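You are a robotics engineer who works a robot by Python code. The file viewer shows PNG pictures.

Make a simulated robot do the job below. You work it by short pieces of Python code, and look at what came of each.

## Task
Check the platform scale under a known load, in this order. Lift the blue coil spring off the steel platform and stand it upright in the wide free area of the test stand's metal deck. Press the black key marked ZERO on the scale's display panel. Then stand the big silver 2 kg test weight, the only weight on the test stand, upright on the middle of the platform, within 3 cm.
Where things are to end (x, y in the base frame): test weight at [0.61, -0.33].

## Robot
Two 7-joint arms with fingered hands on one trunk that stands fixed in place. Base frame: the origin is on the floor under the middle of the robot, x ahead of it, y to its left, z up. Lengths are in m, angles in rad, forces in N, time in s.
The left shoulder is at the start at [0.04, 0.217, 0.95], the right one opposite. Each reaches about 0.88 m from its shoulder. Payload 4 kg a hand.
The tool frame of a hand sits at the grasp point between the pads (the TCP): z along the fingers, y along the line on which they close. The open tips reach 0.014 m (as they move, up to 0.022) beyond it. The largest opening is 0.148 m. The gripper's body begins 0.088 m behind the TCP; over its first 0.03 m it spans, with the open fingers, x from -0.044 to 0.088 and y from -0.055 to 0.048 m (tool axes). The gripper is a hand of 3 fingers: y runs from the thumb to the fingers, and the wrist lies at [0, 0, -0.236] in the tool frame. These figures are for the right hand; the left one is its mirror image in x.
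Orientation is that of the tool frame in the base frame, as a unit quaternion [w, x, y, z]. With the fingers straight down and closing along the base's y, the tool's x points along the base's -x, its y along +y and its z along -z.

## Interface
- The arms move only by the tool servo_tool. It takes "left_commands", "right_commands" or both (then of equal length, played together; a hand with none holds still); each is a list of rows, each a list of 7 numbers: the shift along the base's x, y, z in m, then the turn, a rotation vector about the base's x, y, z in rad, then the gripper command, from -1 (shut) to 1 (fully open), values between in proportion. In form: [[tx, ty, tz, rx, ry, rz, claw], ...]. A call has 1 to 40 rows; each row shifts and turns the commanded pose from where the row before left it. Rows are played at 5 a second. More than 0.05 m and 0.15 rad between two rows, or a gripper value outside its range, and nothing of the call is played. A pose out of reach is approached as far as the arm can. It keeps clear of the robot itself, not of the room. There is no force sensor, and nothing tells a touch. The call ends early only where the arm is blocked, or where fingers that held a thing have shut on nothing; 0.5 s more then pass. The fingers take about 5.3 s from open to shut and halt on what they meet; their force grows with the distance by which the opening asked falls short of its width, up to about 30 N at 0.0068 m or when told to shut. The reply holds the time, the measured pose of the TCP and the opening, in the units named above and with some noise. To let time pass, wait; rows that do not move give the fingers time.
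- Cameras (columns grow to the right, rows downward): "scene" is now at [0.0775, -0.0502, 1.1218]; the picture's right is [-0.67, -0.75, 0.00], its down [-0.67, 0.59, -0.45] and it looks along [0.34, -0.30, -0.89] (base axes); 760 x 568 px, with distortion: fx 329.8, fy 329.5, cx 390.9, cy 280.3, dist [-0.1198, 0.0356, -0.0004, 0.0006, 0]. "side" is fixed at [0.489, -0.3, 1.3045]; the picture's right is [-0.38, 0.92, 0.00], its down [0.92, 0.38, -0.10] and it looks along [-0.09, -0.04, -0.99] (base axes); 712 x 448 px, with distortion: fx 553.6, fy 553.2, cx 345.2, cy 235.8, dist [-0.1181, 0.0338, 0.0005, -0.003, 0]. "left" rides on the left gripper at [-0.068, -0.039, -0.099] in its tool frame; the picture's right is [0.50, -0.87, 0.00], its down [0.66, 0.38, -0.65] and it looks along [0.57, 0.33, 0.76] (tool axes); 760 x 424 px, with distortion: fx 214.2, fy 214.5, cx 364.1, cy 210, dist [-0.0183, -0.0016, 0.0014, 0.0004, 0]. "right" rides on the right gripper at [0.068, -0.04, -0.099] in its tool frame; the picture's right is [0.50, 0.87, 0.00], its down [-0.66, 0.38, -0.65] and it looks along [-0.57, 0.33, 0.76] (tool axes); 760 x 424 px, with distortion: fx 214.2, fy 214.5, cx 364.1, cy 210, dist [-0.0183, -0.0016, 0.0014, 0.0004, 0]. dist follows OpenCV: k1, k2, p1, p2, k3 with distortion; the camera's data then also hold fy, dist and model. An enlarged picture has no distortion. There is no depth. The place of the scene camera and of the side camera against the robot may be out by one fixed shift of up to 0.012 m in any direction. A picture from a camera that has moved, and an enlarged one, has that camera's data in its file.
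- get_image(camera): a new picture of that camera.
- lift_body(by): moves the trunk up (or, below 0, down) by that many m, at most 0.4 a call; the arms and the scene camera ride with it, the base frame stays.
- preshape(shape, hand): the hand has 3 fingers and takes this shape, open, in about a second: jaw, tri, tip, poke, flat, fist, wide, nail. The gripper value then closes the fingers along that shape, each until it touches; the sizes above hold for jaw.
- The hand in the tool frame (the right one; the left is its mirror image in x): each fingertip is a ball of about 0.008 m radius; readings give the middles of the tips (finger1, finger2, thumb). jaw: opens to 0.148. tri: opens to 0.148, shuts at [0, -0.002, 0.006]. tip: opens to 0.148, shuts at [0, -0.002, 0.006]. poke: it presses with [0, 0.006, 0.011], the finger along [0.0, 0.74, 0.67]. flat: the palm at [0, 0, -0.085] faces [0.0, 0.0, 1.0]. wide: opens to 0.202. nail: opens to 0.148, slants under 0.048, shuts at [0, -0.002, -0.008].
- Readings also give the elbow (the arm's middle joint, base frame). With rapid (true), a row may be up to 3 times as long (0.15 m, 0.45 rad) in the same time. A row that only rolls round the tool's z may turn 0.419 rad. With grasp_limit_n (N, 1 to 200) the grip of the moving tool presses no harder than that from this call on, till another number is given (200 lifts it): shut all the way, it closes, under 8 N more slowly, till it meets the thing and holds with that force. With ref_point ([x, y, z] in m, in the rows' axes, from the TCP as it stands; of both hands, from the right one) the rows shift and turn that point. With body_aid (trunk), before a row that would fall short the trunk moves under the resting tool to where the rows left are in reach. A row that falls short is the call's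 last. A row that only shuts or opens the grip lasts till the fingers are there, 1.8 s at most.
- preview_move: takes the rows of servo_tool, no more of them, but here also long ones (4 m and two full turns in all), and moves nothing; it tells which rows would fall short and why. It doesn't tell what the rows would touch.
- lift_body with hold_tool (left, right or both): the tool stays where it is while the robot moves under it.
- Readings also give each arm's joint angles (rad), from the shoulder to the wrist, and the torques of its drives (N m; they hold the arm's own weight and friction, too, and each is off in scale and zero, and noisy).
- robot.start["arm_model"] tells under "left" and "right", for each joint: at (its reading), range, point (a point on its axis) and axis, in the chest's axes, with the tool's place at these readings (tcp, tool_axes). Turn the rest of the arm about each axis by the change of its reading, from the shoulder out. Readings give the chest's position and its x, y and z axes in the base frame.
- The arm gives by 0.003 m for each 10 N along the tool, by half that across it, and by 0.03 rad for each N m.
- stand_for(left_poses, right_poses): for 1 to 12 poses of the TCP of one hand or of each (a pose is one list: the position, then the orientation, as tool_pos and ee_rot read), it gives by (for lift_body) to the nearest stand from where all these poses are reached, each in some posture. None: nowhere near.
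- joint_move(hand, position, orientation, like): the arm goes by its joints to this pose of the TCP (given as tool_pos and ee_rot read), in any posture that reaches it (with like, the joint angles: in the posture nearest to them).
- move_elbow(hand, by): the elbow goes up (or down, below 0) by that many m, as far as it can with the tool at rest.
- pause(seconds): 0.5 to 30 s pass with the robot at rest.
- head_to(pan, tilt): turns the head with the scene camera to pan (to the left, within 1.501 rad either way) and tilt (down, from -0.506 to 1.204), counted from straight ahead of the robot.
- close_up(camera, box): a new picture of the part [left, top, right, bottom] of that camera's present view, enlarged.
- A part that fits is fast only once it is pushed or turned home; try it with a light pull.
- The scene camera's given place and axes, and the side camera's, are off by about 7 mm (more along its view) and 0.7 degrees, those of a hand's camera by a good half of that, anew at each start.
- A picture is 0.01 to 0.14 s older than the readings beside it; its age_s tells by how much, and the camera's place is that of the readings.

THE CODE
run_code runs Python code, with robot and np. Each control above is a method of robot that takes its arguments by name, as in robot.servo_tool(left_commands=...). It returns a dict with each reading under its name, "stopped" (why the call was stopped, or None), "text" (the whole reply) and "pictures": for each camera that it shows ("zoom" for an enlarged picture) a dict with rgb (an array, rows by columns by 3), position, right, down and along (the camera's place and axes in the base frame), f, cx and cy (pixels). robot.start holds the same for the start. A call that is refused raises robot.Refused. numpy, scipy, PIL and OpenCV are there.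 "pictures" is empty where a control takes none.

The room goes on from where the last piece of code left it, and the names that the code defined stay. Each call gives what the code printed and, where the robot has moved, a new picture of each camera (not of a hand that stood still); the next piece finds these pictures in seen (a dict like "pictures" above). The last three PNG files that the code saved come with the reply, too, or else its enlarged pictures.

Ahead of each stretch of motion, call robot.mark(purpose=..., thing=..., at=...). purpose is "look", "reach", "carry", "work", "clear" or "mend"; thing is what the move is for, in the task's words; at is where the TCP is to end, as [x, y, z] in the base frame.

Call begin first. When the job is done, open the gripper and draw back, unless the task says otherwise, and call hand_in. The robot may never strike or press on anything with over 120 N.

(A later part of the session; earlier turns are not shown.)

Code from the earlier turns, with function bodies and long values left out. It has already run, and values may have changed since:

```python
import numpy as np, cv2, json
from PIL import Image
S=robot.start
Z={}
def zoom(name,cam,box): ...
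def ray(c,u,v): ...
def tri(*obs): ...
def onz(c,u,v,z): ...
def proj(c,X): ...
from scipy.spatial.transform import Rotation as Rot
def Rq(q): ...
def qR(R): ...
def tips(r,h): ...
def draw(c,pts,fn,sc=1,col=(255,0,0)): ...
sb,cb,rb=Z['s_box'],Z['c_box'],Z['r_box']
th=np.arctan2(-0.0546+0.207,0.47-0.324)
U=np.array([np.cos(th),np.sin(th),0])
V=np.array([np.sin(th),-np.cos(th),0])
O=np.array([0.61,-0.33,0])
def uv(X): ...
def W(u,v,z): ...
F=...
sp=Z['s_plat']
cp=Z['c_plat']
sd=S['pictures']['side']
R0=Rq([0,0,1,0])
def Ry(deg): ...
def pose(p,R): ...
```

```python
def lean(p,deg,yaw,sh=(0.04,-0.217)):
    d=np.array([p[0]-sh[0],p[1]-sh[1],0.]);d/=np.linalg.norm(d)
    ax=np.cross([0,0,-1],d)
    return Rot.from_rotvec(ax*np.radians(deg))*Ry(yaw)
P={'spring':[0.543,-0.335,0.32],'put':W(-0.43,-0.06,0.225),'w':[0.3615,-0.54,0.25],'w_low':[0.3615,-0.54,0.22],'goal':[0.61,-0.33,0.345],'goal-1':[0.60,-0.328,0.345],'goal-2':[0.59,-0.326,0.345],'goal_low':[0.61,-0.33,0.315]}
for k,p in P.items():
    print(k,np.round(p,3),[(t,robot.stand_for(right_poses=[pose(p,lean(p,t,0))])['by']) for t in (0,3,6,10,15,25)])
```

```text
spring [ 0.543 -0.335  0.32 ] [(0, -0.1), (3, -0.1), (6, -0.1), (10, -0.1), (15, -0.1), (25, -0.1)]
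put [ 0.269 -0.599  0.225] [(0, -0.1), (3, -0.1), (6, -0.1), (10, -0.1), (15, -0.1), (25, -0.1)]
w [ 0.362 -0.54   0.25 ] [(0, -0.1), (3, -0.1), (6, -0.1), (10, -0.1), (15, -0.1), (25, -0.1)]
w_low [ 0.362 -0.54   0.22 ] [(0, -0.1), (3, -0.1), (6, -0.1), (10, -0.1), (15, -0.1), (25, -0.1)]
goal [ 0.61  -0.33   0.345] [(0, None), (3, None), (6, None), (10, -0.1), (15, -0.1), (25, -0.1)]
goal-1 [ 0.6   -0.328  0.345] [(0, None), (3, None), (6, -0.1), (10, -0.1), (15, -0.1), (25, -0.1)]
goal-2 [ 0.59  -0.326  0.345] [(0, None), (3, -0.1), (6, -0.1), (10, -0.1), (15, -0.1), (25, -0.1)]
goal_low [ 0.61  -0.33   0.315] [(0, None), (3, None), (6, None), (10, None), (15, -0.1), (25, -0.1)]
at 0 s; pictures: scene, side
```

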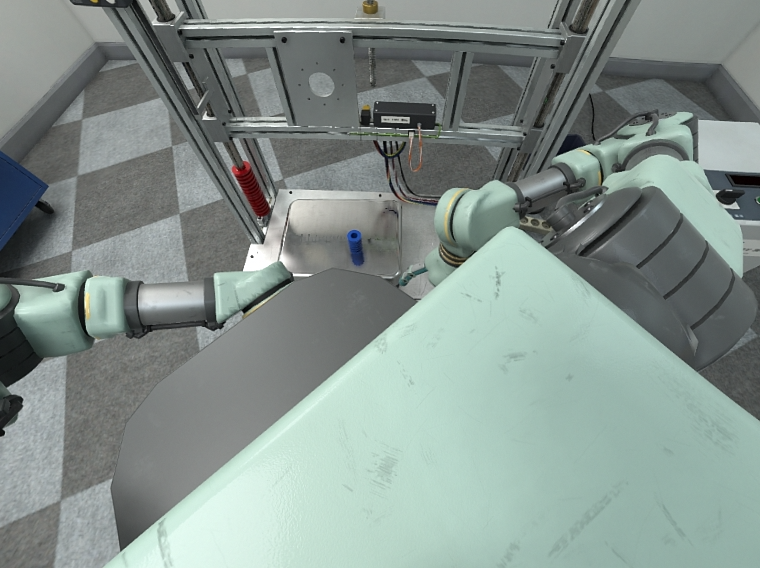

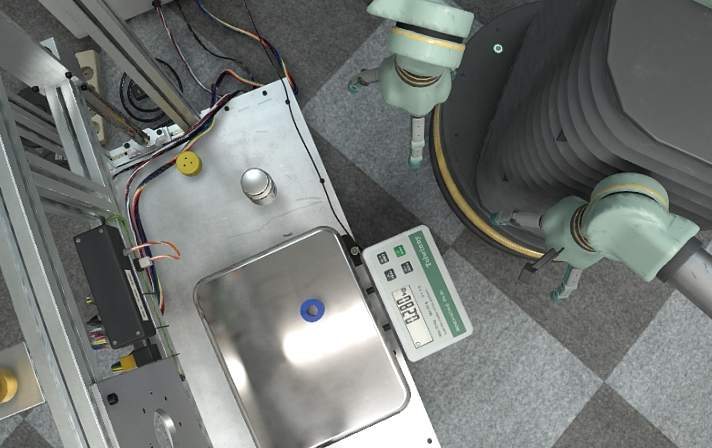

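```python
zoom('c_right','scene',[520,40,760,330])
sc=S['pictures']['scene']
for z in (0.8,0.7,0.6,0.4,0):
    print(z,[onz(sc,*p,z) for p in [(699,121),(702,169),(735,220),(745,270)]])
for p in [(190,127),(200,117),(143,137),(70,0),(100,0)]:
    print(p,[uv(onz(sd,*p,z)) for z in (0.165,0.5)])
```

```text
c_right {'position': array([ 0.0775, -0.0502,  1.1218]), 'right': array([-6.650e-01, -7.469e-01,  6.000e-04]), 'down': array([-0.667 ,  0.5935, -0.4503]), 'along': array([ 0.336 , -0.2998, -0.8929]), 'f': 584.0, 'cx': -14.9, 'cy': 470.2, 'age_s': 0.043} (568, 760, 3)
0.8 [array([ 0.0805, -0.7348,  0.8   ]), array([ 0.0303, -0.6249,  0.8   ]), array([-0.0414, -0.5645,  0.8   ]), array([-0.0807, -0.4932,  0.8   ])]
0.7 [array([ 0.0814, -0.9476,  0.7   ]), array([ 0.0157, -0.8035,  0.7   ]), array([-0.0784, -0.7243,  0.7   ]), array([-0.1299, -0.6308,  0.7   ])]
0.6 [array([ 0.0823, -1.1603,  0.6   ]), array([ 0.001 , -0.9821,  0.6   ]), array([-0.1153, -0.8841,  0.6   ]), array([-0.1791, -0.7685,  0.6   ])]
0.4 [array([ 0.0841, -1.5858,  0.4   ]), array([-0.0283, -1.3393,  0.4   ]), array([-0.1892, -1.2038,  0.4   ]), array([-0.2774, -1.0438,  0.4   ])]
0 [array([ 0.0878, -2.4368,  0.    ]), array([-0.0869, -2.0536,  0.    ]), array([-0.337, -1.843,  0.   ]), array([-0.4741, -1.5944,  0.    ])]
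(190, 127) [array([-0.5143,  0.0545,  0.165 ]), array([-0.3813,  0.0067,  0.5   ])]
(200, 117) [array([-0.5259,  0.0266,  0.165 ]), array([-0.3896, -0.013 ,  0.5   ])]
(143, 137) [array([-0.5363,  0.1559,  0.165 ]), array([-0.3968,  0.0783,  0.5   ])]
(70, 0) [array([-0.9103,  0.1983,  0.165 ]), array([-0.6609,  0.1082,  0.5   ])]
(100, 0) [array([-0.879 ,  0.1347,  0.165 ]), array([-0.6388,  0.0633,  0.5   ])]
at 0 s; pictures: 076_zoom.png
```

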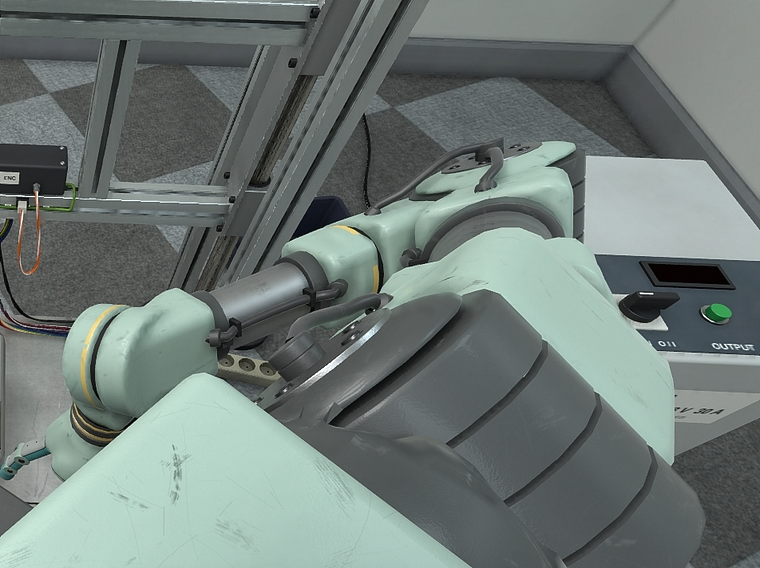

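```python
robot.mark(purpose='reach',thing='blue coil spring',at=[0.542,-0.336,0.32])
r=robot.lift_body(by=-0.12);print(r['text']);last=r
```

```text
time: 1.3
left_tool_pos: [0.3094, -0.0503, 0.4481]
left_ee_rot: [0.0, -0.001, 1.0, 0.001]
left_finger_gap: 0.1478
left_shape: jaw
left_fingertips: [[-0.0715, 0.0405, 0.0066], [0.0701, 0.0411, 0.0055], [0.0002, -0.0828, 0.0058]]
left_joint angles: [1.361, 0.005, -2.058, 1.904, -2.36, 1.419, 0.049]
left_joint torques: [14.14, -0.46, 5.84, 2.0, -0.11, 0.03, -0.11]
left_elbow: [0.3962, 0.1911, 0.8003]
left hand out of reach, approached as far as the arm can: row 1 (row 1: the arm would meet the robot's body; short by 0.058 m and 0.0 rad)
right_tool_pos: [0.21, -0.3198, 0.4679]
right_ee_rot: [-0.001, -0.001, 1.0, 0.001]
right_finger_gap: 0.1478
right_shape: jaw
right_fingertips: [[0.0712, 0.0414, 0.0053], [-0.0711, 0.0415, 0.0056], [0.0003, -0.0822, 0.0061]]
right_joint angles: [0.271, 1.297, -1.011, 2.52, 1.326, -1.686, 0.131]
right_joint torques: [3.4, 10.67, 4.23, 4.23, -0.04, 0.13, -0.12]
right_elbow: [0.0886, -0.5629, 0.77]
trunk travel left (down, up): [-0.058, 0.448]
chest position: [0.0027, -0.0013, 0.8857]
chest axes: [[1.0, 0.0, -0.0031], [0.0, 1.0, 0.002], [0.0031, -0.002, 1.0]]
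head pan, tilt: [-0.728, 1.1]
at 1 s; pictures: scene, right, left, side
```

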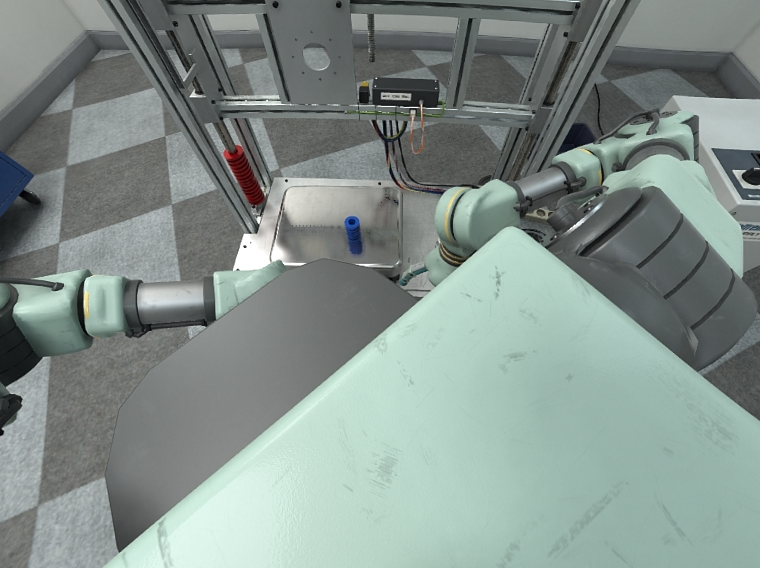

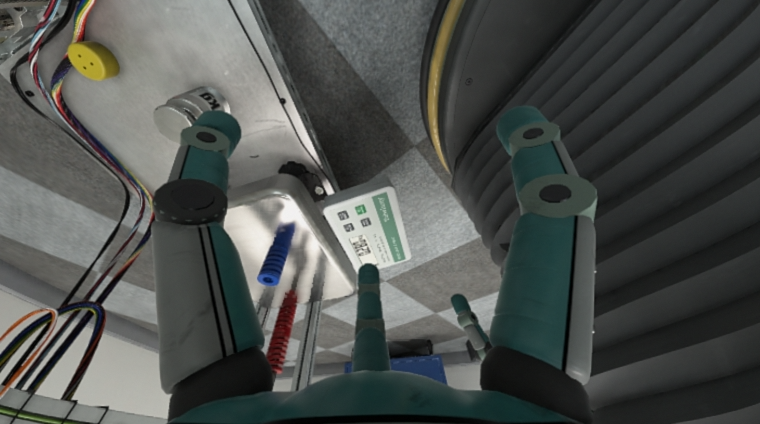

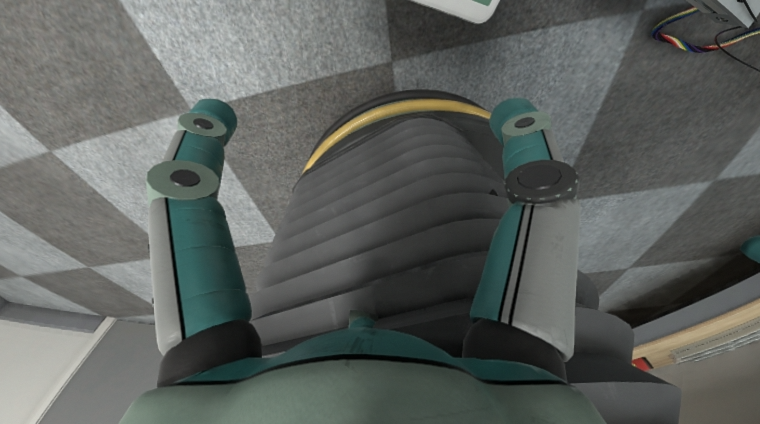

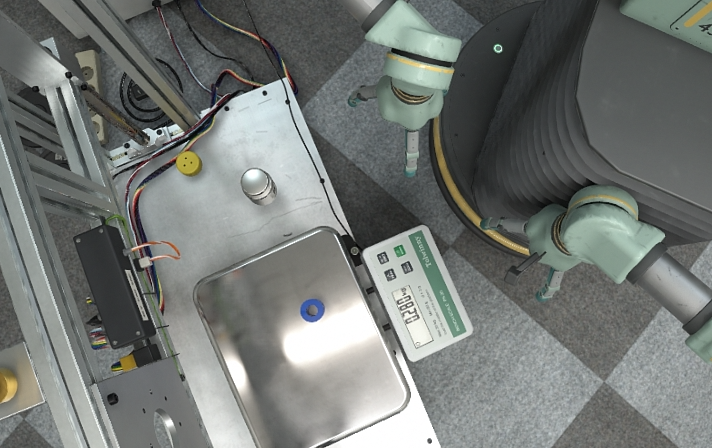

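```python
from scipy.interpolate import splprep, splev
from scipy.spatial.transform import Slerp
V1={k:dict(v) for k,v in seen.items()}
zoom('r1_panel','right',[250,170,420,295]);zoom('r1_w','right',[55,25,255,150]);zoom('c1_plat','scene',[240,160,460,300])
def g_of(gap): return float(np.clip(gap/0.074-1,-1,1))
def rounded(pts,rad):
    pts=[np.array(p,float) for p in pts];out=[pts[0]]
    for a,b,c in zip(pts[:-2],pts[1:-1],pts[2:]):
        la,lc=np.linalg.norm(a-b),np.linalg.norm(c-b)
        p=b+(a-b)/la*min(rad,la*0.5);q=b+(c-b)/lc*min(rad,lc*0.5)
        for t in np.linspace(0,1,15): out.append((1-t)**2*p+2*t*(1-t)*b+t*t*q)
    out.append(pts[-1]);return np.array(out)
def plan(h,way,R1=None,g0=1,g1=None,step=0.04,rad=0.05,rs=(0,1),gs=(0,1),start=None,Rs=None,n=None):
    p0=np.array(last[h+'_tool_pos']) if start is None else np.array(start);Ra=Rq(last[h+'_ee_rot']) if Rs is None else Rs
    if R1 is None: R1=Ra
    if g1 is None: g1=g0
    C=rounded([p0]+list(way),rad);s=np.r_[0,np.cumsum(np.linalg.norm(np.diff(C,axis=0),axis=1))];L=s[-1]
    rv=(R1*Ra.inv()).as_rotvec()
    for N in range(n or 2,41):
        t=(np.arange(N)+.5)/N;w=np.minimum(1,np.minimum(t,1-t)/0.25);f=np.r_[0,np.cumsum(w)/w.sum()]
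        fr=np.clip((f-rs[0])/(rs[1]-rs[0]),0,1);fg=np.clip((np.arange(N+1)/N-gs[0])/(gs[1]-gs[0]),0,1)
        if np.diff(f).max()*L<=step and np.diff(fr).max()*np.linalg.norm(rv)<=0.13: break
    Pp=np.c_[[np.interp(f*L,s,C[:,i]) for i in range(3)]].T
    return [[*map(float,Pp[i+1]-Pp[i]),*map(float,rv*(fr[i+1]-fr[i])),float(g0+(g1-g0)*fg[i+1])] for i in range(N)]
def brief(r,hs=('right',)):
    print('t',r['time'],'stopped',r['stopped'],'chest',r['chest position'])
    for l in r['text'].split('\n'):
        if any(l.startswith(h) for h in hs) or 'reach' in l or 'block' in l: print(l)
def go(**k):
    global last
    last=robot.servo_tool(**k);brief(last,[h for h in ('left','right') if h+'_commands' in k]);return last
rows=plan('right',[[0.542,-0.336,0.46]],R0,1,g_of(0.095),step=0.045)
pv=robot.preview_move(right_commands=rows);print(len(rows),pv['text'])
```

```text
r1_panel {'position': array([ 0.1435, -0.3584,  0.5681]), 'right': array([-0.5017,  0.865 ,  0.0018]), 'down': array([0.6548, 0.3784, 0.6542]), 'along': array([ 0.5652,  0.3293, -0.7563]), 'f': 718.2, 'cx': 478.8, 'cy': 134.9, 'age_s': 0.018} (422, 760, 3)
r1_w {'position': array([ 0.1435, -0.3584,  0.5681]), 'right': array([-0.5017,  0.865 ,  0.0018]), 'down': array([0.6548, 0.3784, 0.6542]), 'along': array([ 0.5652,  0.3293, -0.7563]), 'f': 634.2, 'cx': 1042.7, 'cy': 600.6, 'age_s': 0.018} (422, 760, 3)
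c1_plat {'position': array([ 0.0773, -0.0501,  1.0583]), 'right': array([-6.651e-01, -7.467e-01,  6.000e-04]), 'down': array([-0.6669,  0.5937, -0.4502]), 'along': array([ 0.3359, -0.2999, -0.8929]), 'f': 1100.3, 'cx': 524.6, 'cy': 459.4, 'age_s': 0.024} (568, 760, 3)
10 every row is in reach
right fingertips at the last pose, as now bent (base frame): [[0.472, -0.294, 0.455], [0.614, -0.294, 0.455], [0.543, -0.417, 0.455]]
at 1 s; pictures: scene, side, 079_zoom.png, 080_zoom.png, 081_zoom.png
```

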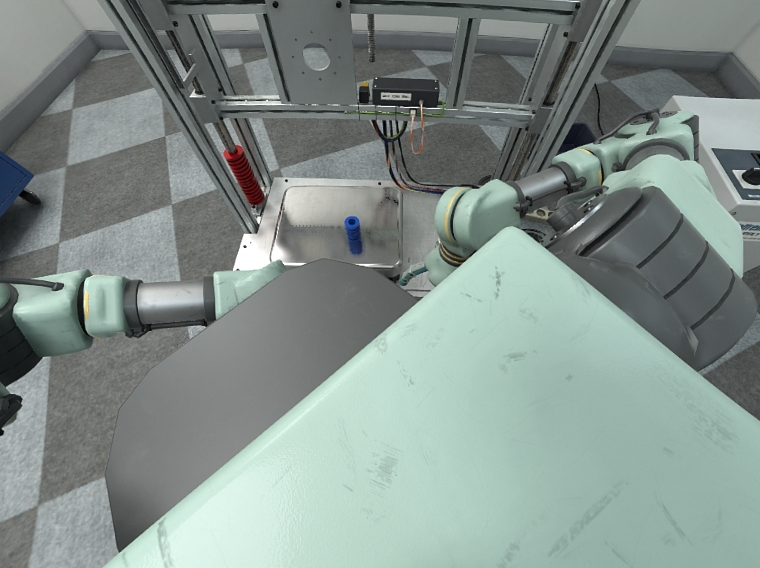

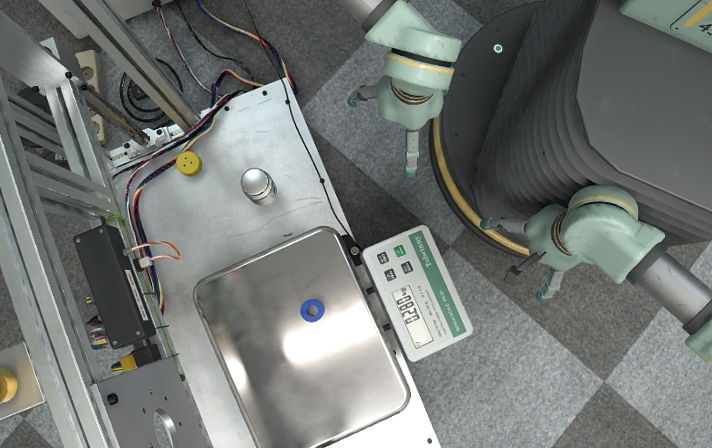

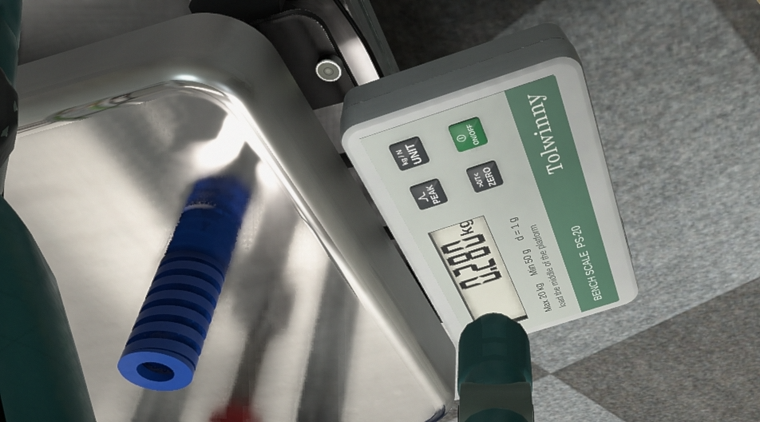

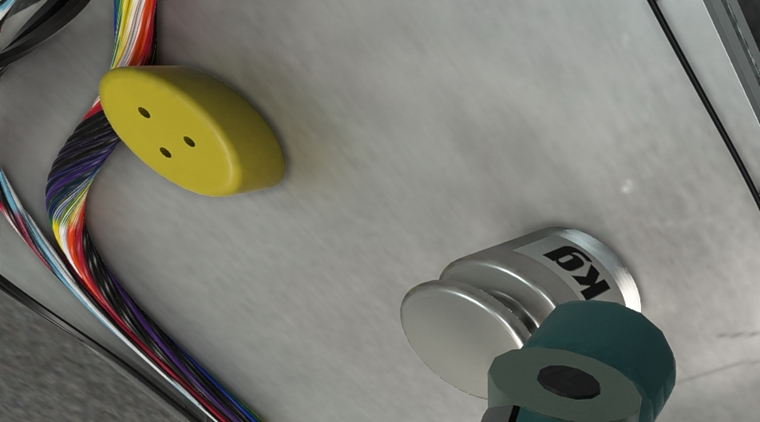

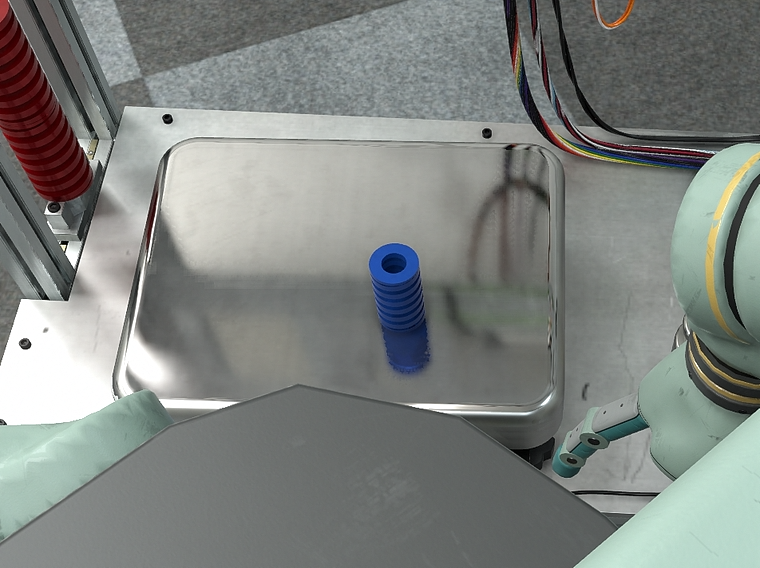

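```python
robot.mark(purpose='reach',thing='blue coil spring',at=[0.542,-0.336,0.32])
r2=go(right_commands=rows)
zoom('r2_panel','right',[420,0,640,130]);zoom('r2_sp','right',[300,60,430,190]);zoom('r2_full','right',[0,0,380,212])
```

```text
t 4.0 stopped None chest [0.004, -0.0013, 0.8865]
right_tool_pos: [0.5425, -0.3344, 0.4606]
right_ee_rot: [-0.001, -0.001, 1.0, 0.001]
right_finger_gap: 0.0951
right_shape: jaw
right_fingertips: [[0.0477, 0.0282, 0.006], [-0.0481, 0.0269, 0.006], [-0.0002, -0.057, 0.0057]]
right_joint angles: [0.874, 0.691, -0.918, 1.319, 1.653, -1.925, -0.501]
right_joint torques: [12.37, 5.93, 6.56, 3.99, -0.06, 0.09, -0.01]
right_elbow: [0.2785, -0.4319, 0.7109]
right joints allow a turn about the tool's z of: [3.491, -2.443]
r2_panel {'position': array([ 0.4759, -0.3747,  0.5585]), 'right': array([-0.5016,  0.8651,  0.001 ]), 'down': array([0.6559, 0.3796, 0.6525]), 'along': array([ 0.564 ,  0.328 , -0.7579]), 'f': 615.3, 'cx': -127.8, 'cy': 652.2, 'age_s': 0.045} (422, 760, 3)
r2_sp {'position': array([ 0.4759, -0.3747,  0.5585]), 'right': array([-0.5016,  0.8651,  0.001 ]), 'down': array([0.6559, 0.3796, 0.6525]), 'along': array([ 0.564 ,  0.328 , -0.7579]), 'f': 683.8, 'cx': 377.3, 'cy': 485.4, 'age_s': 0.045} (422, 760, 3)
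r2_full {'position': array([ 0.4759, -0.3747,  0.5585]), 'right': array([-0.5016,  0.8651,  0.001 ]), 'down': array([0.6559, 0.3796, 0.6525]), 'along': array([ 0.564 ,  0.328 , -0.7579]), 'f': 361.3, 'cx': 726.9, 'cy': 418.1, 'age_s': 0.045} (422, 760, 3)
at 4 s; pictures: scene, right, side, 085_zoom.png, 086_zoom.png, 087_zoom.png
```

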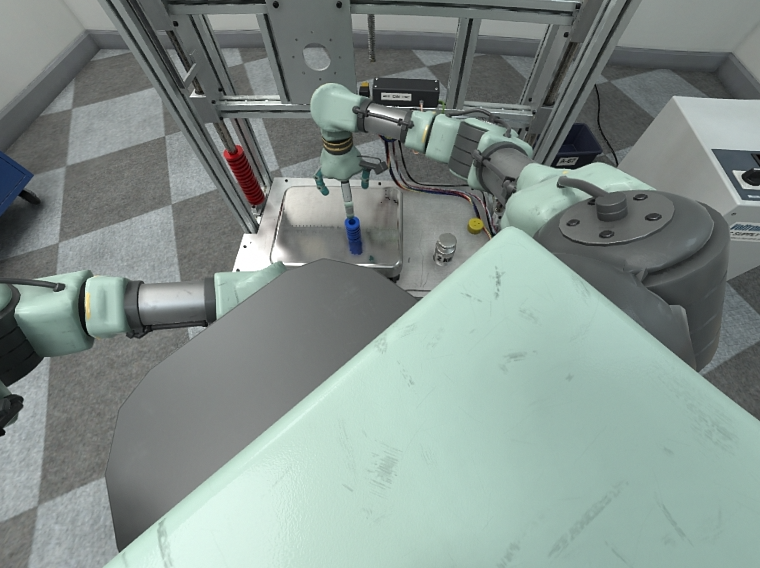

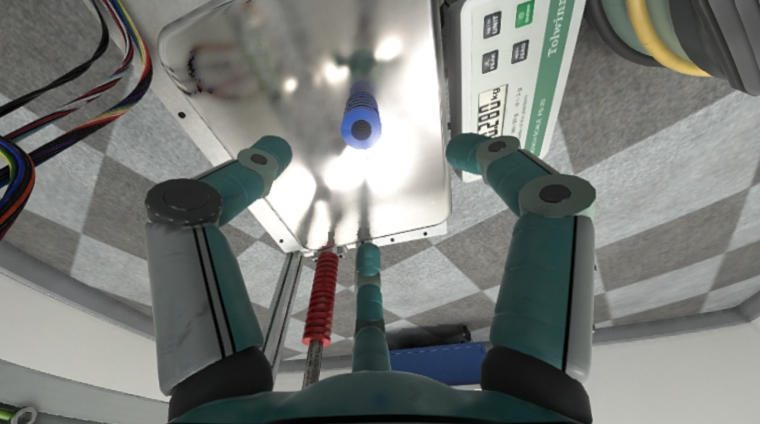

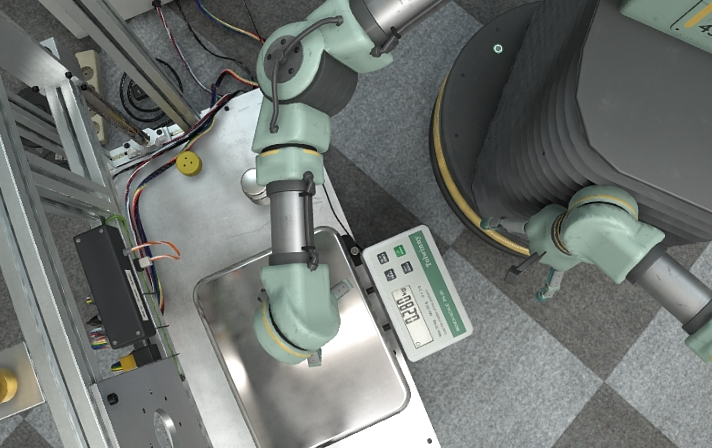

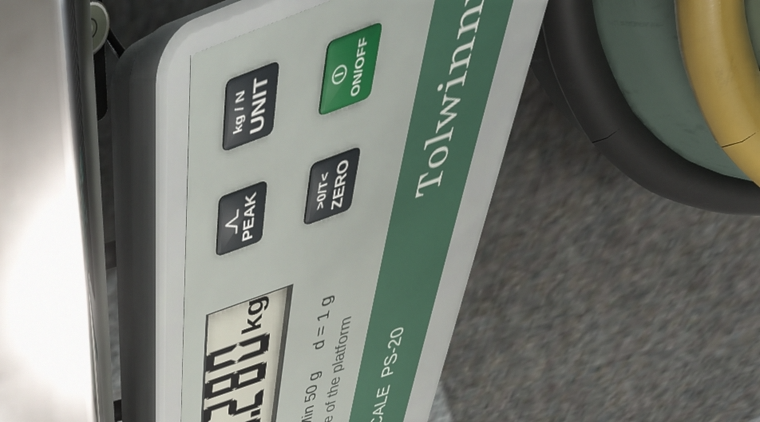

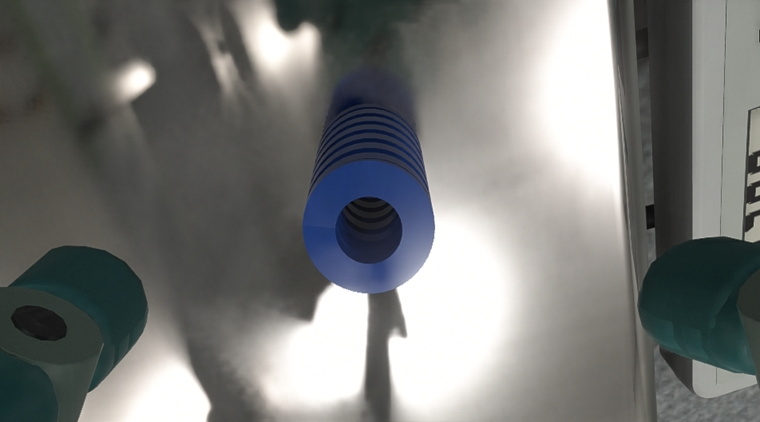

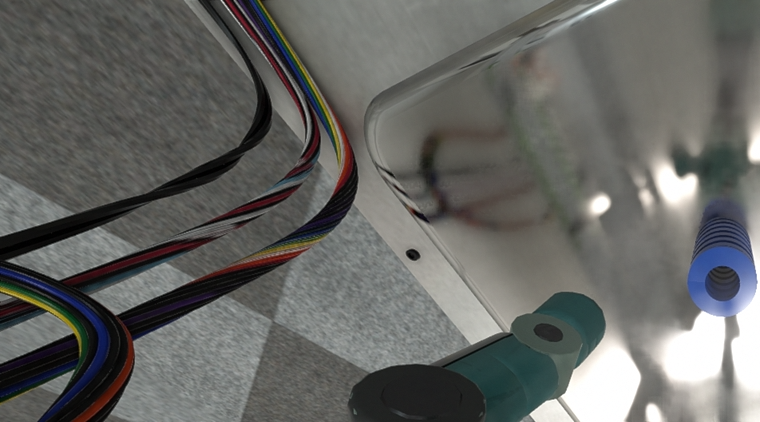

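```python
V2={k:dict(v) for k,v in seen.items()}
zoom('c2_w','scene',[415,210,495,275]);zoom('c2_hand','scene',[295,130,395,230])
from scipy.optimize import least_squares
camof=lambda n:{'s':'side','c':'scene','r':'right','l':'left'}[n[0]]
OBS={
'spring':[('s_sp',350.5,229),('r_sp',337,343),('c_sp',360,156),('r1_panel',155.5,370.5),('c1_plat',394,263),('r2_sp',369,230.5)],
'zero':[('s_key',433.5,265.5),('r_panel',473.5,159),('r1_panel',484.5,177.5),('r2_panel',332,186)],
'on':[('s_key',373.5,129.5),('r_panel',460,123),('r1_panel',467.5,134.5),('r2_panel',350,69)],
'unit':[('s_key',237,187),('r_panel',412.5,139.5),('r1_panel',409.5,153.5),('r2_panel',251,106.5)],
'peak':[('s_key',297,323.5),('r_panel',428.5,174.5),('r1_panel',428.5,194.5),('r2_panel',242,218.5)],
'lcd1':[('s_panel',273,220),('r_panel',429,208),('r1_panel',428,233),('r2_panel',206,314)],
'lcd2':[('s_panel',321,201),('r_panel',470,194),('r1_panel',483,215),('r2_panel',293,285)],
'level':[('s_panel',165.5,102),('r_panel',347.5,74),('r1_panel',329,71)],
'green1':[('s_panel',319,59),('r_panel',490,86),('r1_panel',504,90)],
'green2':[('s_panel',357,44),('r_panel',529,74),('r1_panel',554,74)],
'green3':[('s_panel',488,335),('r_panel',583,273),('r1_panel',619,299)],
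'green4':[('s_panel',451,353),('r_panel',553,284),('r1_panel',582,312)],
'y1':[('s_w',199.5,197),('r_w',155,106),('r1_w',144,112)],
'y2':[('s_w',214,208.5),('r_w',191,131),('r1_w',189.5,141)],
'y3':[('s_w',196.5,215.5),('r_w',169.5,140),('r1_w',165.5,152.5)],
'clip':[('s_w',537,255),('r_w',707,250)],
'lab1':[('s_box',316,124),('c_box',524,263),('r_box',119,361)],
'lab2':[('s_box',347,213),('c_box',409,258),('r_box',301,373)],
'screw':[('s_box',417,314),('c_box',275,334),('r_box',513,289)],
'dscrew':[('c_plat',488.5,173.5),('c1_plat',486.5,132.5),('r2_full',412.5,255)],
'dscrew2':[('c_plat',50,378),('c1_plat',25,343.5),('s_plat',595.5,433)],
'mark':[('s_w',453,386),('r_w',628,403),('c1_plat',585,391)],
}
CAMS=['side','scene','right','left']
def corr(c,e):
    B=np.array([c['right'],c['down'],c['along']]).T
    B2=B@Rot.from_rotvec(e[3:]).as_matrix();d=dict(c)
    d['position']=np.array(c['position'])+B@e[:3];d['right'],d['down'],d['along']=B2.T;return d
SIG={'side':[.008,.008,.011,.009,.009,.009],'scene':[.008,.008,.011,.009,.009,.009],'right':[.0025,.0025,.0035,.005,.005,.005],'left':[.0025,.0025,.0035,.005,.005,.005]}
KNOWN=[]
def BA(show=True):
    global E,PT
    names=list(OBS);x0=np.r_[np.zeros(24),np.concatenate([tri(*[(Z[n],u,v) for n,u,v in OBS[k]])[0] for k in names])]
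    def res(x):
        E={c:x[6*i:6*i+6] for i,c in enumerate(CAMS)};out=[E[c]/SIG[c] for c in CAMS];C={}
        def cc(n):
            if n not in C: C[n]=corr(Z[n],E[camof(n)])
            return C[n]
        for j,k in enumerate(names):
            X=x[24+3*j:27+3*j]
            for n,u,v in OBS[k]:
                c=cc(n);dep=(X-c['position'])@c['along']
                out.append((proj(c,X)-[u,v])/np.hypot(1.0,0.0006*c['f']/dep))
        for n,u,v,X,s in KNOWN:
            c=cc(n);dep=(X-c['position'])@c['along'];out.append((proj(c,X)-[u,v])/(s*c['f']/dep))
        return np.concatenate(out)
    s=least_squares(res,x0,loss='soft_l1',x_scale=0.005);x=s.x
    E={c:x[6*i:6*i+6] for i,c in enumerate(CAMS)};PT={k:x[24+3*j:27+3*j] for j,k in enumerate(names)}
    sdv=np.sqrt(np.diag(np.linalg.inv(s.jac.T@s.jac)))
    print('rms',np.sqrt(np.mean(s.fun**2)),'max',np.abs(s.fun).max())
    for c in CAMS: print(c,E[c].round(4))
    if show:
        for j,k in enumerate(names): print(k,PT[k].round(4),sdv[24+3*j:27+3*j].round(4))
CZ=lambda n:corr(Z[n],E[camof(n)])
BA()
draw(CZ('c2_hand'),tips(r2,'right'),'a.png');Image.fromarray(Z['c2_w']['rgb']).save('b.png');draw(corr(V2['right'],E['right']),tips(r2,'right'),'c.png',2)
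```

```text
c2_w {'position': array([ 0.0786, -0.0497,  1.0588]), 'right': array([-0.6651, -0.7467,  0.0017]), 'down': array([-0.6675,  0.5935, -0.4496]), 'along': array([ 0.3347, -0.3002, -0.8932]), 'f': 2832.2, 'cx': -177.8, 'cy': 614.1, 'age_s': 0.017} (568, 760, 3)
c2_hand {'position': array([ 0.0786, -0.0497,  1.0588]), 'right': array([-0.6651, -0.7467,  0.0017]), 'down': array([-0.6675,  0.5935, -0.4496]), 'along': array([ 0.3347, -0.3002, -0.8932]), 'f': 1780.9, 'cx': 637.0, 'cy': 840.8, 'age_s': 0.017} (568, 760, 3)
rms 0.9880107172550016 max 5.973033815783448
side [-0.0031  0.0063 -0.0058  0.003   0.0035  0.002 ]
scene [ 0.0048 -0.0006 -0.0107  0.0061  0.0033  0.0081]
right [ 0.0004 -0.0004  0.0007 -0.007  -0.0095  0.0149]
left [ 0.  0. -0. -0. -0. -0.]
spring [ 0.5449 -0.3384  0.3517] [0.0029 0.0028 0.0035]
zero [ 0.4062 -0.2061  0.2577] [0.0032 0.003  0.0034]
on [ 0.3819 -0.2309  0.2574] [0.0032 0.003  0.0033]
unit [ 0.4071 -0.2556  0.2629] [0.0032 0.003  0.0033]
peak [ 0.4312 -0.231   0.2633] [0.0032 0.003  0.0034]
lcd1 [ 0.4613 -0.2161  0.2641] [0.0032 0.003  0.0037]
lcd2 [ 0.4359 -0.191   0.2593] [0.0032 0.003  0.0034]
level [ 0.4105 -0.3112  0.2149] [0.0033 0.0031 0.0039]
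green1 [ 0.3474 -0.2265  0.2527] [0.0033 0.0031 0.0036]
green2 [ 0.3276 -0.2063  0.2485] [0.0033 0.0031 0.0035]
green3 [ 0.4754 -0.0546  0.2517] [0.0034 0.0031 0.0037]
green4 [ 0.4956 -0.0741  0.2572] [0.0034 0.0031 0.0037]
y1 [ 0.3641 -0.7074  0.1964] [0.0032 0.0039 0.0043]
y2 [ 0.3683 -0.6924  0.1962] [0.0032 0.0038 0.0043]
y3 [ 0.3794 -0.7034  0.1964] [0.0032 0.0038 0.0043]
clip [ 0.2967 -0.4304  0.1658] [0.0033 0.0034 0.0046]
lab1 [ 0.5765 -0.571   0.6078] [0.0033 0.0029 0.0035]
lab2 [ 0.6267 -0.5219  0.6081] [0.0032 0.0027 0.0035]
screw [ 0.6861 -0.4569  0.5544] [0.0032 0.0028 0.0036]
dscrew [ 0.7286 -0.592   0.1767] [0.0209 0.0181 0.0311]
dscrew2 [ 0.6732 -0.0746  0.3616] [0.0055 0.0034 0.0077]
mark [ 0.4286 -0.4526  0.167 ] [0.0033 0.0034 0.0041]
at 4 s; pictures: a.png, b.png, c.png
```

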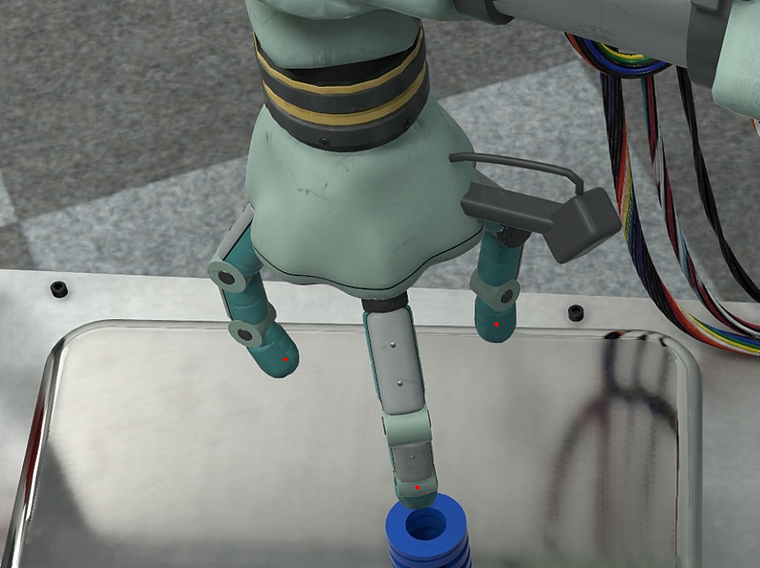

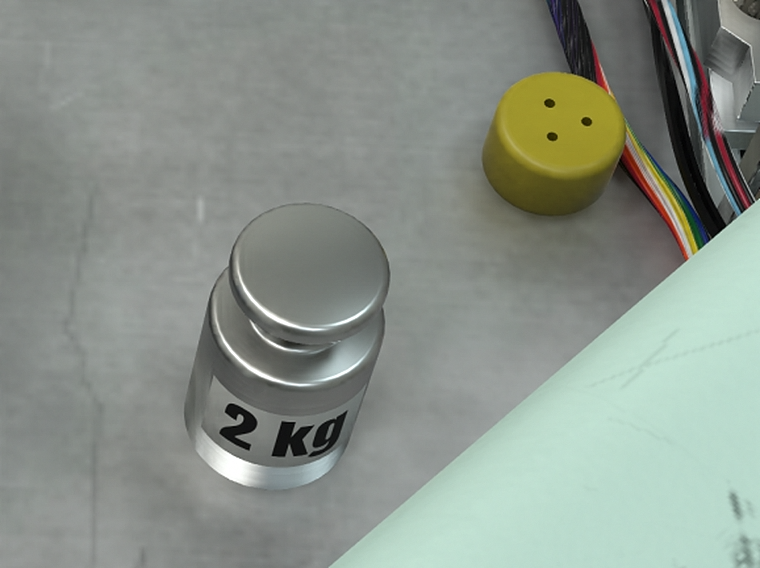

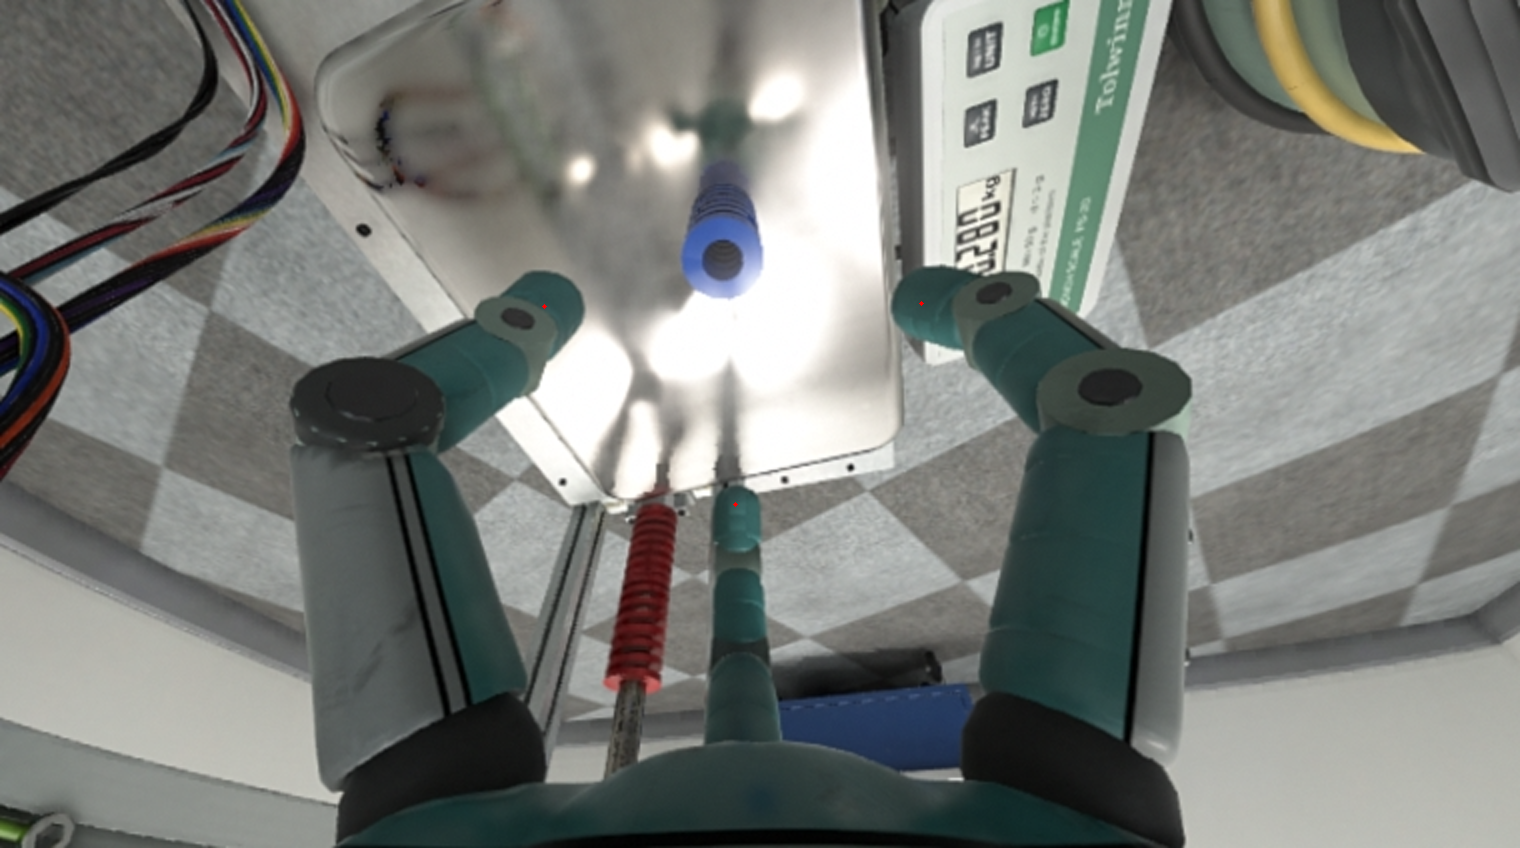

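```python
del OBS['dscrew2']
OBS['y1'].append(('c2_w',586.5,121.5));OBS['y2'].append(('c2_w',552.5,136.5));OBS['y3'].append(('c2_w',549.5,103))
Z['r2']=V2['right']
t2=tips(r2,'right');t0=tips(S,'right');tl=tips(S,'left')
KNOWN=[('c2_hand',417,488,t2[0],.0015),('c2_hand',279,358,t2[1],.0015),('c2_hand',496,323,t2[2],.0015),
('s_rh',201,137,t0[2],.002),('s_rh',408,390,t0[1],.002),('s_lh',182,92,tl[2],.002),('s_lh',411,378,tl[0],.002),
('r2',273,154,t2[2],.0015),('r2',465,152.5,t2[0],.0015),('r2',368.3,254,t2[1],.0015)]
BA()
def rings(c,xy,prof,fn,sc=1):
    im=np.ascontiguousarray(c['rgb']).copy()
    if sc!=1: im=cv2.resize(im,None,fx=sc,fy=sc,interpolation=cv2.INTER_CUBIC)
    for r,z in prof:
        for a in np.linspace(0,2*np.pi,60):
            u,v=(proj(c,[xy[0]+r*np.cos(a),xy[1]+r*np.sin(a),z])+.5)*sc-.5;cv2.circle(im,(int(round(u)),int(round(v))),1,(255,0,0),-1)
    Image.fromarray(im).save(fn)
wt,e=tri((CZ('s_w2'),313,174),(CZ('c2_w'),310,268));print(wt,e)
sp=PT['spring']
rings(CZ('r_sp'),sp,[(0.02,sp[2]),(0.02,sp[2]-0.089)],'a.png')
prof=[(0.025,wt[2]),(0.03,wt[2]-0.028),(0.03,0.165)]
rings(CZ('c2_w'),wt,prof,'b.png');rings(CZ('r1_w'),wt,prof,'c.png',2)
```

```text
rms 0.6573147616549837 max 2.815551171059365
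side [ 0.0008  0.002  -0.006  -0.0003 -0.0012 -0.0002]
scene [ 0.004  -0.0006 -0.005   0.0078  0.0059  0.006 ]
right [-0.0006 -0.0012  0.0007 -0.0051 -0.0092  0.0141]
left [-0. -0.  0.  0.  0.  0.]
spring [ 0.5442 -0.3397  0.3515] [0.0011 0.0009 0.0016]
zero [ 0.4055 -0.2075  0.2567] [0.0012 0.0012 0.002 ]
on [ 0.3812 -0.2323  0.2565] [0.0012 0.0011 0.0018]
unit [ 0.4064 -0.257   0.262 ] [0.0012 0.0011 0.0017]
peak [ 0.4306 -0.2323  0.2622] [0.0012 0.0011 0.0018]
lcd1 [ 0.4606 -0.2174  0.2629] [0.0013 0.0012 0.0023]
lcd2 [ 0.4352 -0.1923  0.2582] [0.0012 0.0012 0.0017]
level [ 0.4102 -0.3126  0.2135] [0.0015 0.0013 0.0028]
green1 [ 0.3467 -0.228   0.2519] [0.0014 0.0013 0.0023]
green2 [ 0.3269 -0.2078  0.2477] [0.0014 0.0013 0.0021]
green3 [ 0.4745 -0.0558  0.2505] [0.0015 0.0014 0.0022]
green4 [ 0.4948 -0.0753  0.2559] [0.0015 0.0013 0.0022]
y1 [ 0.3646 -0.7102  0.1943] [0.0016 0.0024 0.0031]
y2 [ 0.3688 -0.6952  0.1941] [0.0016 0.0023 0.003 ]
y3 [ 0.3799 -0.7063  0.1942] [0.0016 0.0023 0.0031]
clip [ 0.2967 -0.4325  0.1635] [0.0015 0.0017 0.0034]
lab1 [ 0.5757 -0.5713  0.607 ] [0.0016 0.0013 0.0017]
lab2 [ 0.626  -0.5223  0.6071] [0.0016 0.0012 0.0016]
screw [ 0.6853 -0.4575  0.5533] [0.0016 0.0011 0.0017]
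dscrew [ 0.7286 -0.5939  0.1757] [0.0194 0.0166 0.0286]
mark [ 0.4288 -0.4545  0.1658] [0.0016 0.0016 0.0028]
[ 0.3637 -0.5409  0.2637] [0.0001, 0.0001]
at 4 s; pictures: a.png, b.png, c.png
```

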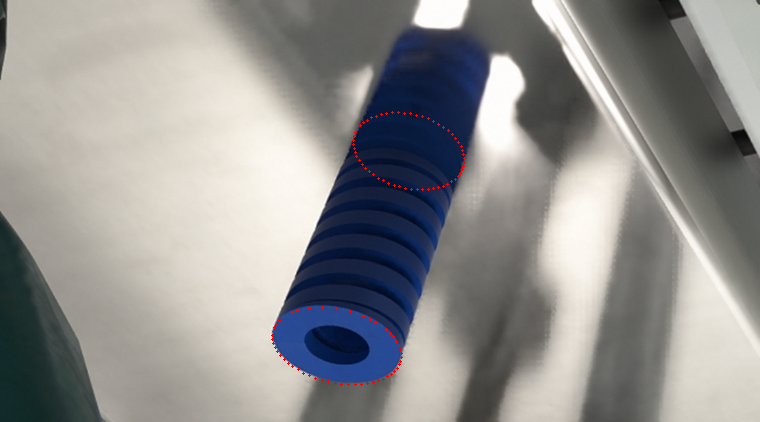

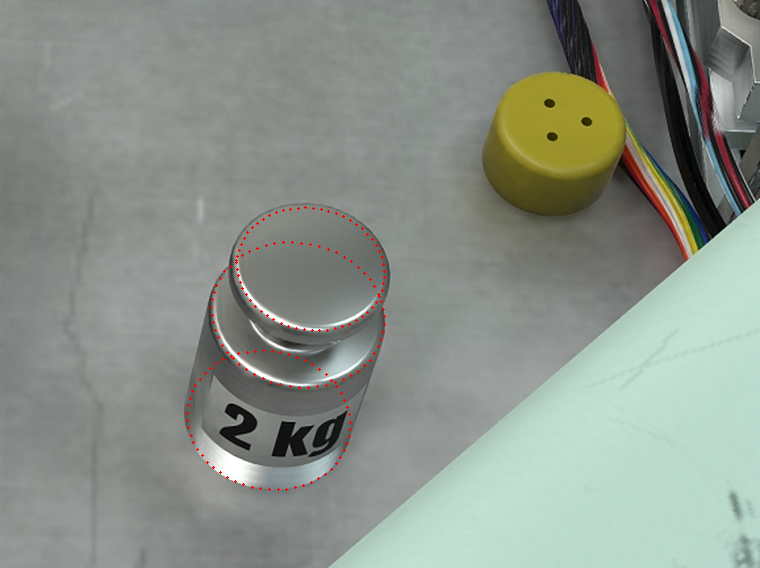

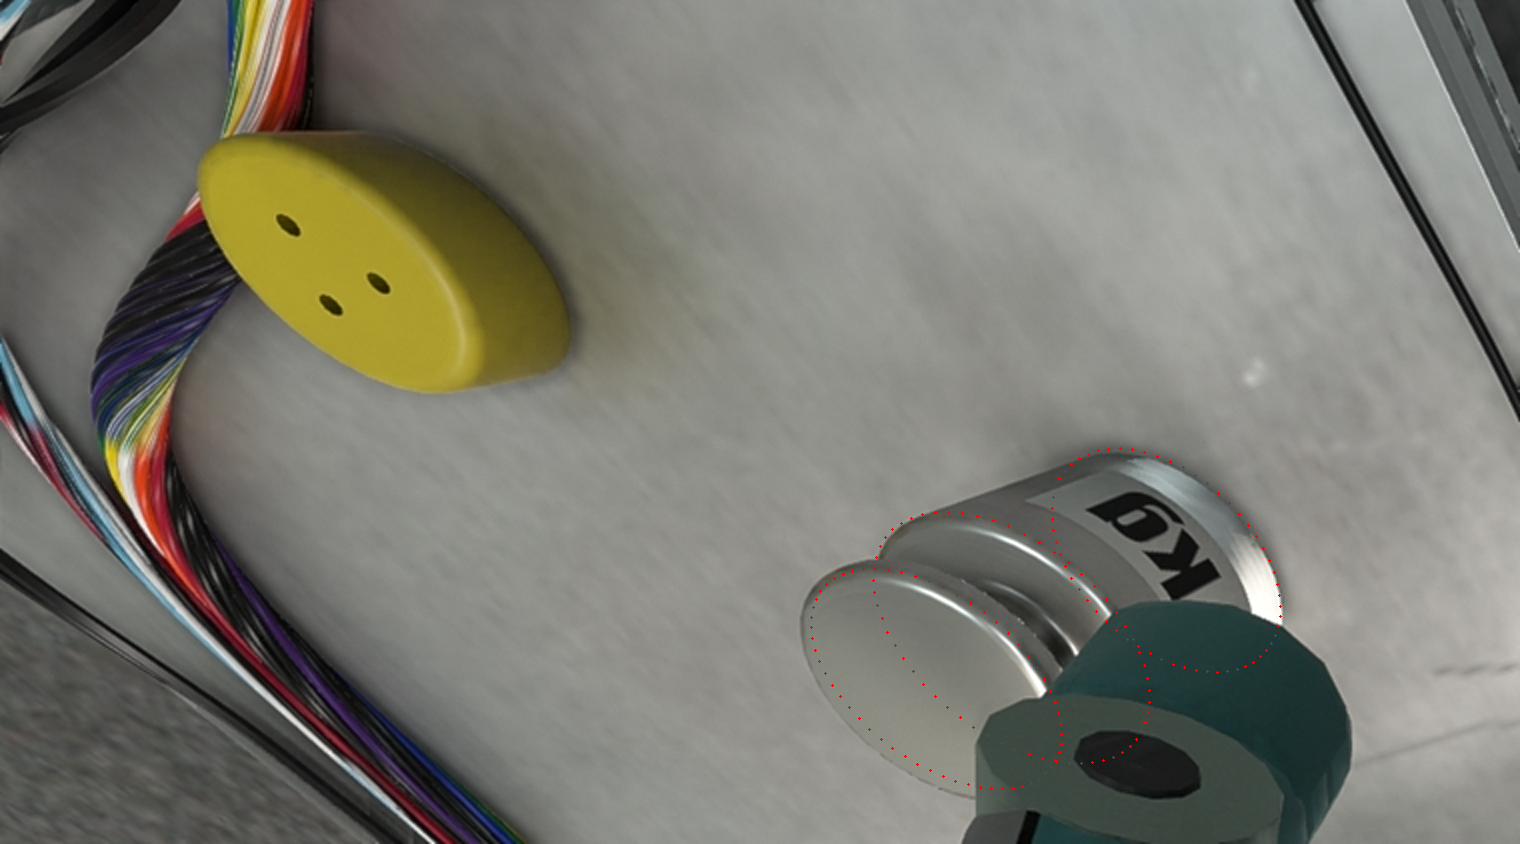

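```python
for n,f in (('r_sp','a.png'),('c_sp','b.png'),('r2_sp','c.png')):
    c=CZ(n);c['rgb']=(255*(c['rgb']/255.)**0.6).astype(np.uint8)
    rings(c,sp,[(0.02,sp[2]),(0.02,sp[2]-0.070)],f,2)
```

```text
at 4 s; pictures: a.png, b.png, c.png
```

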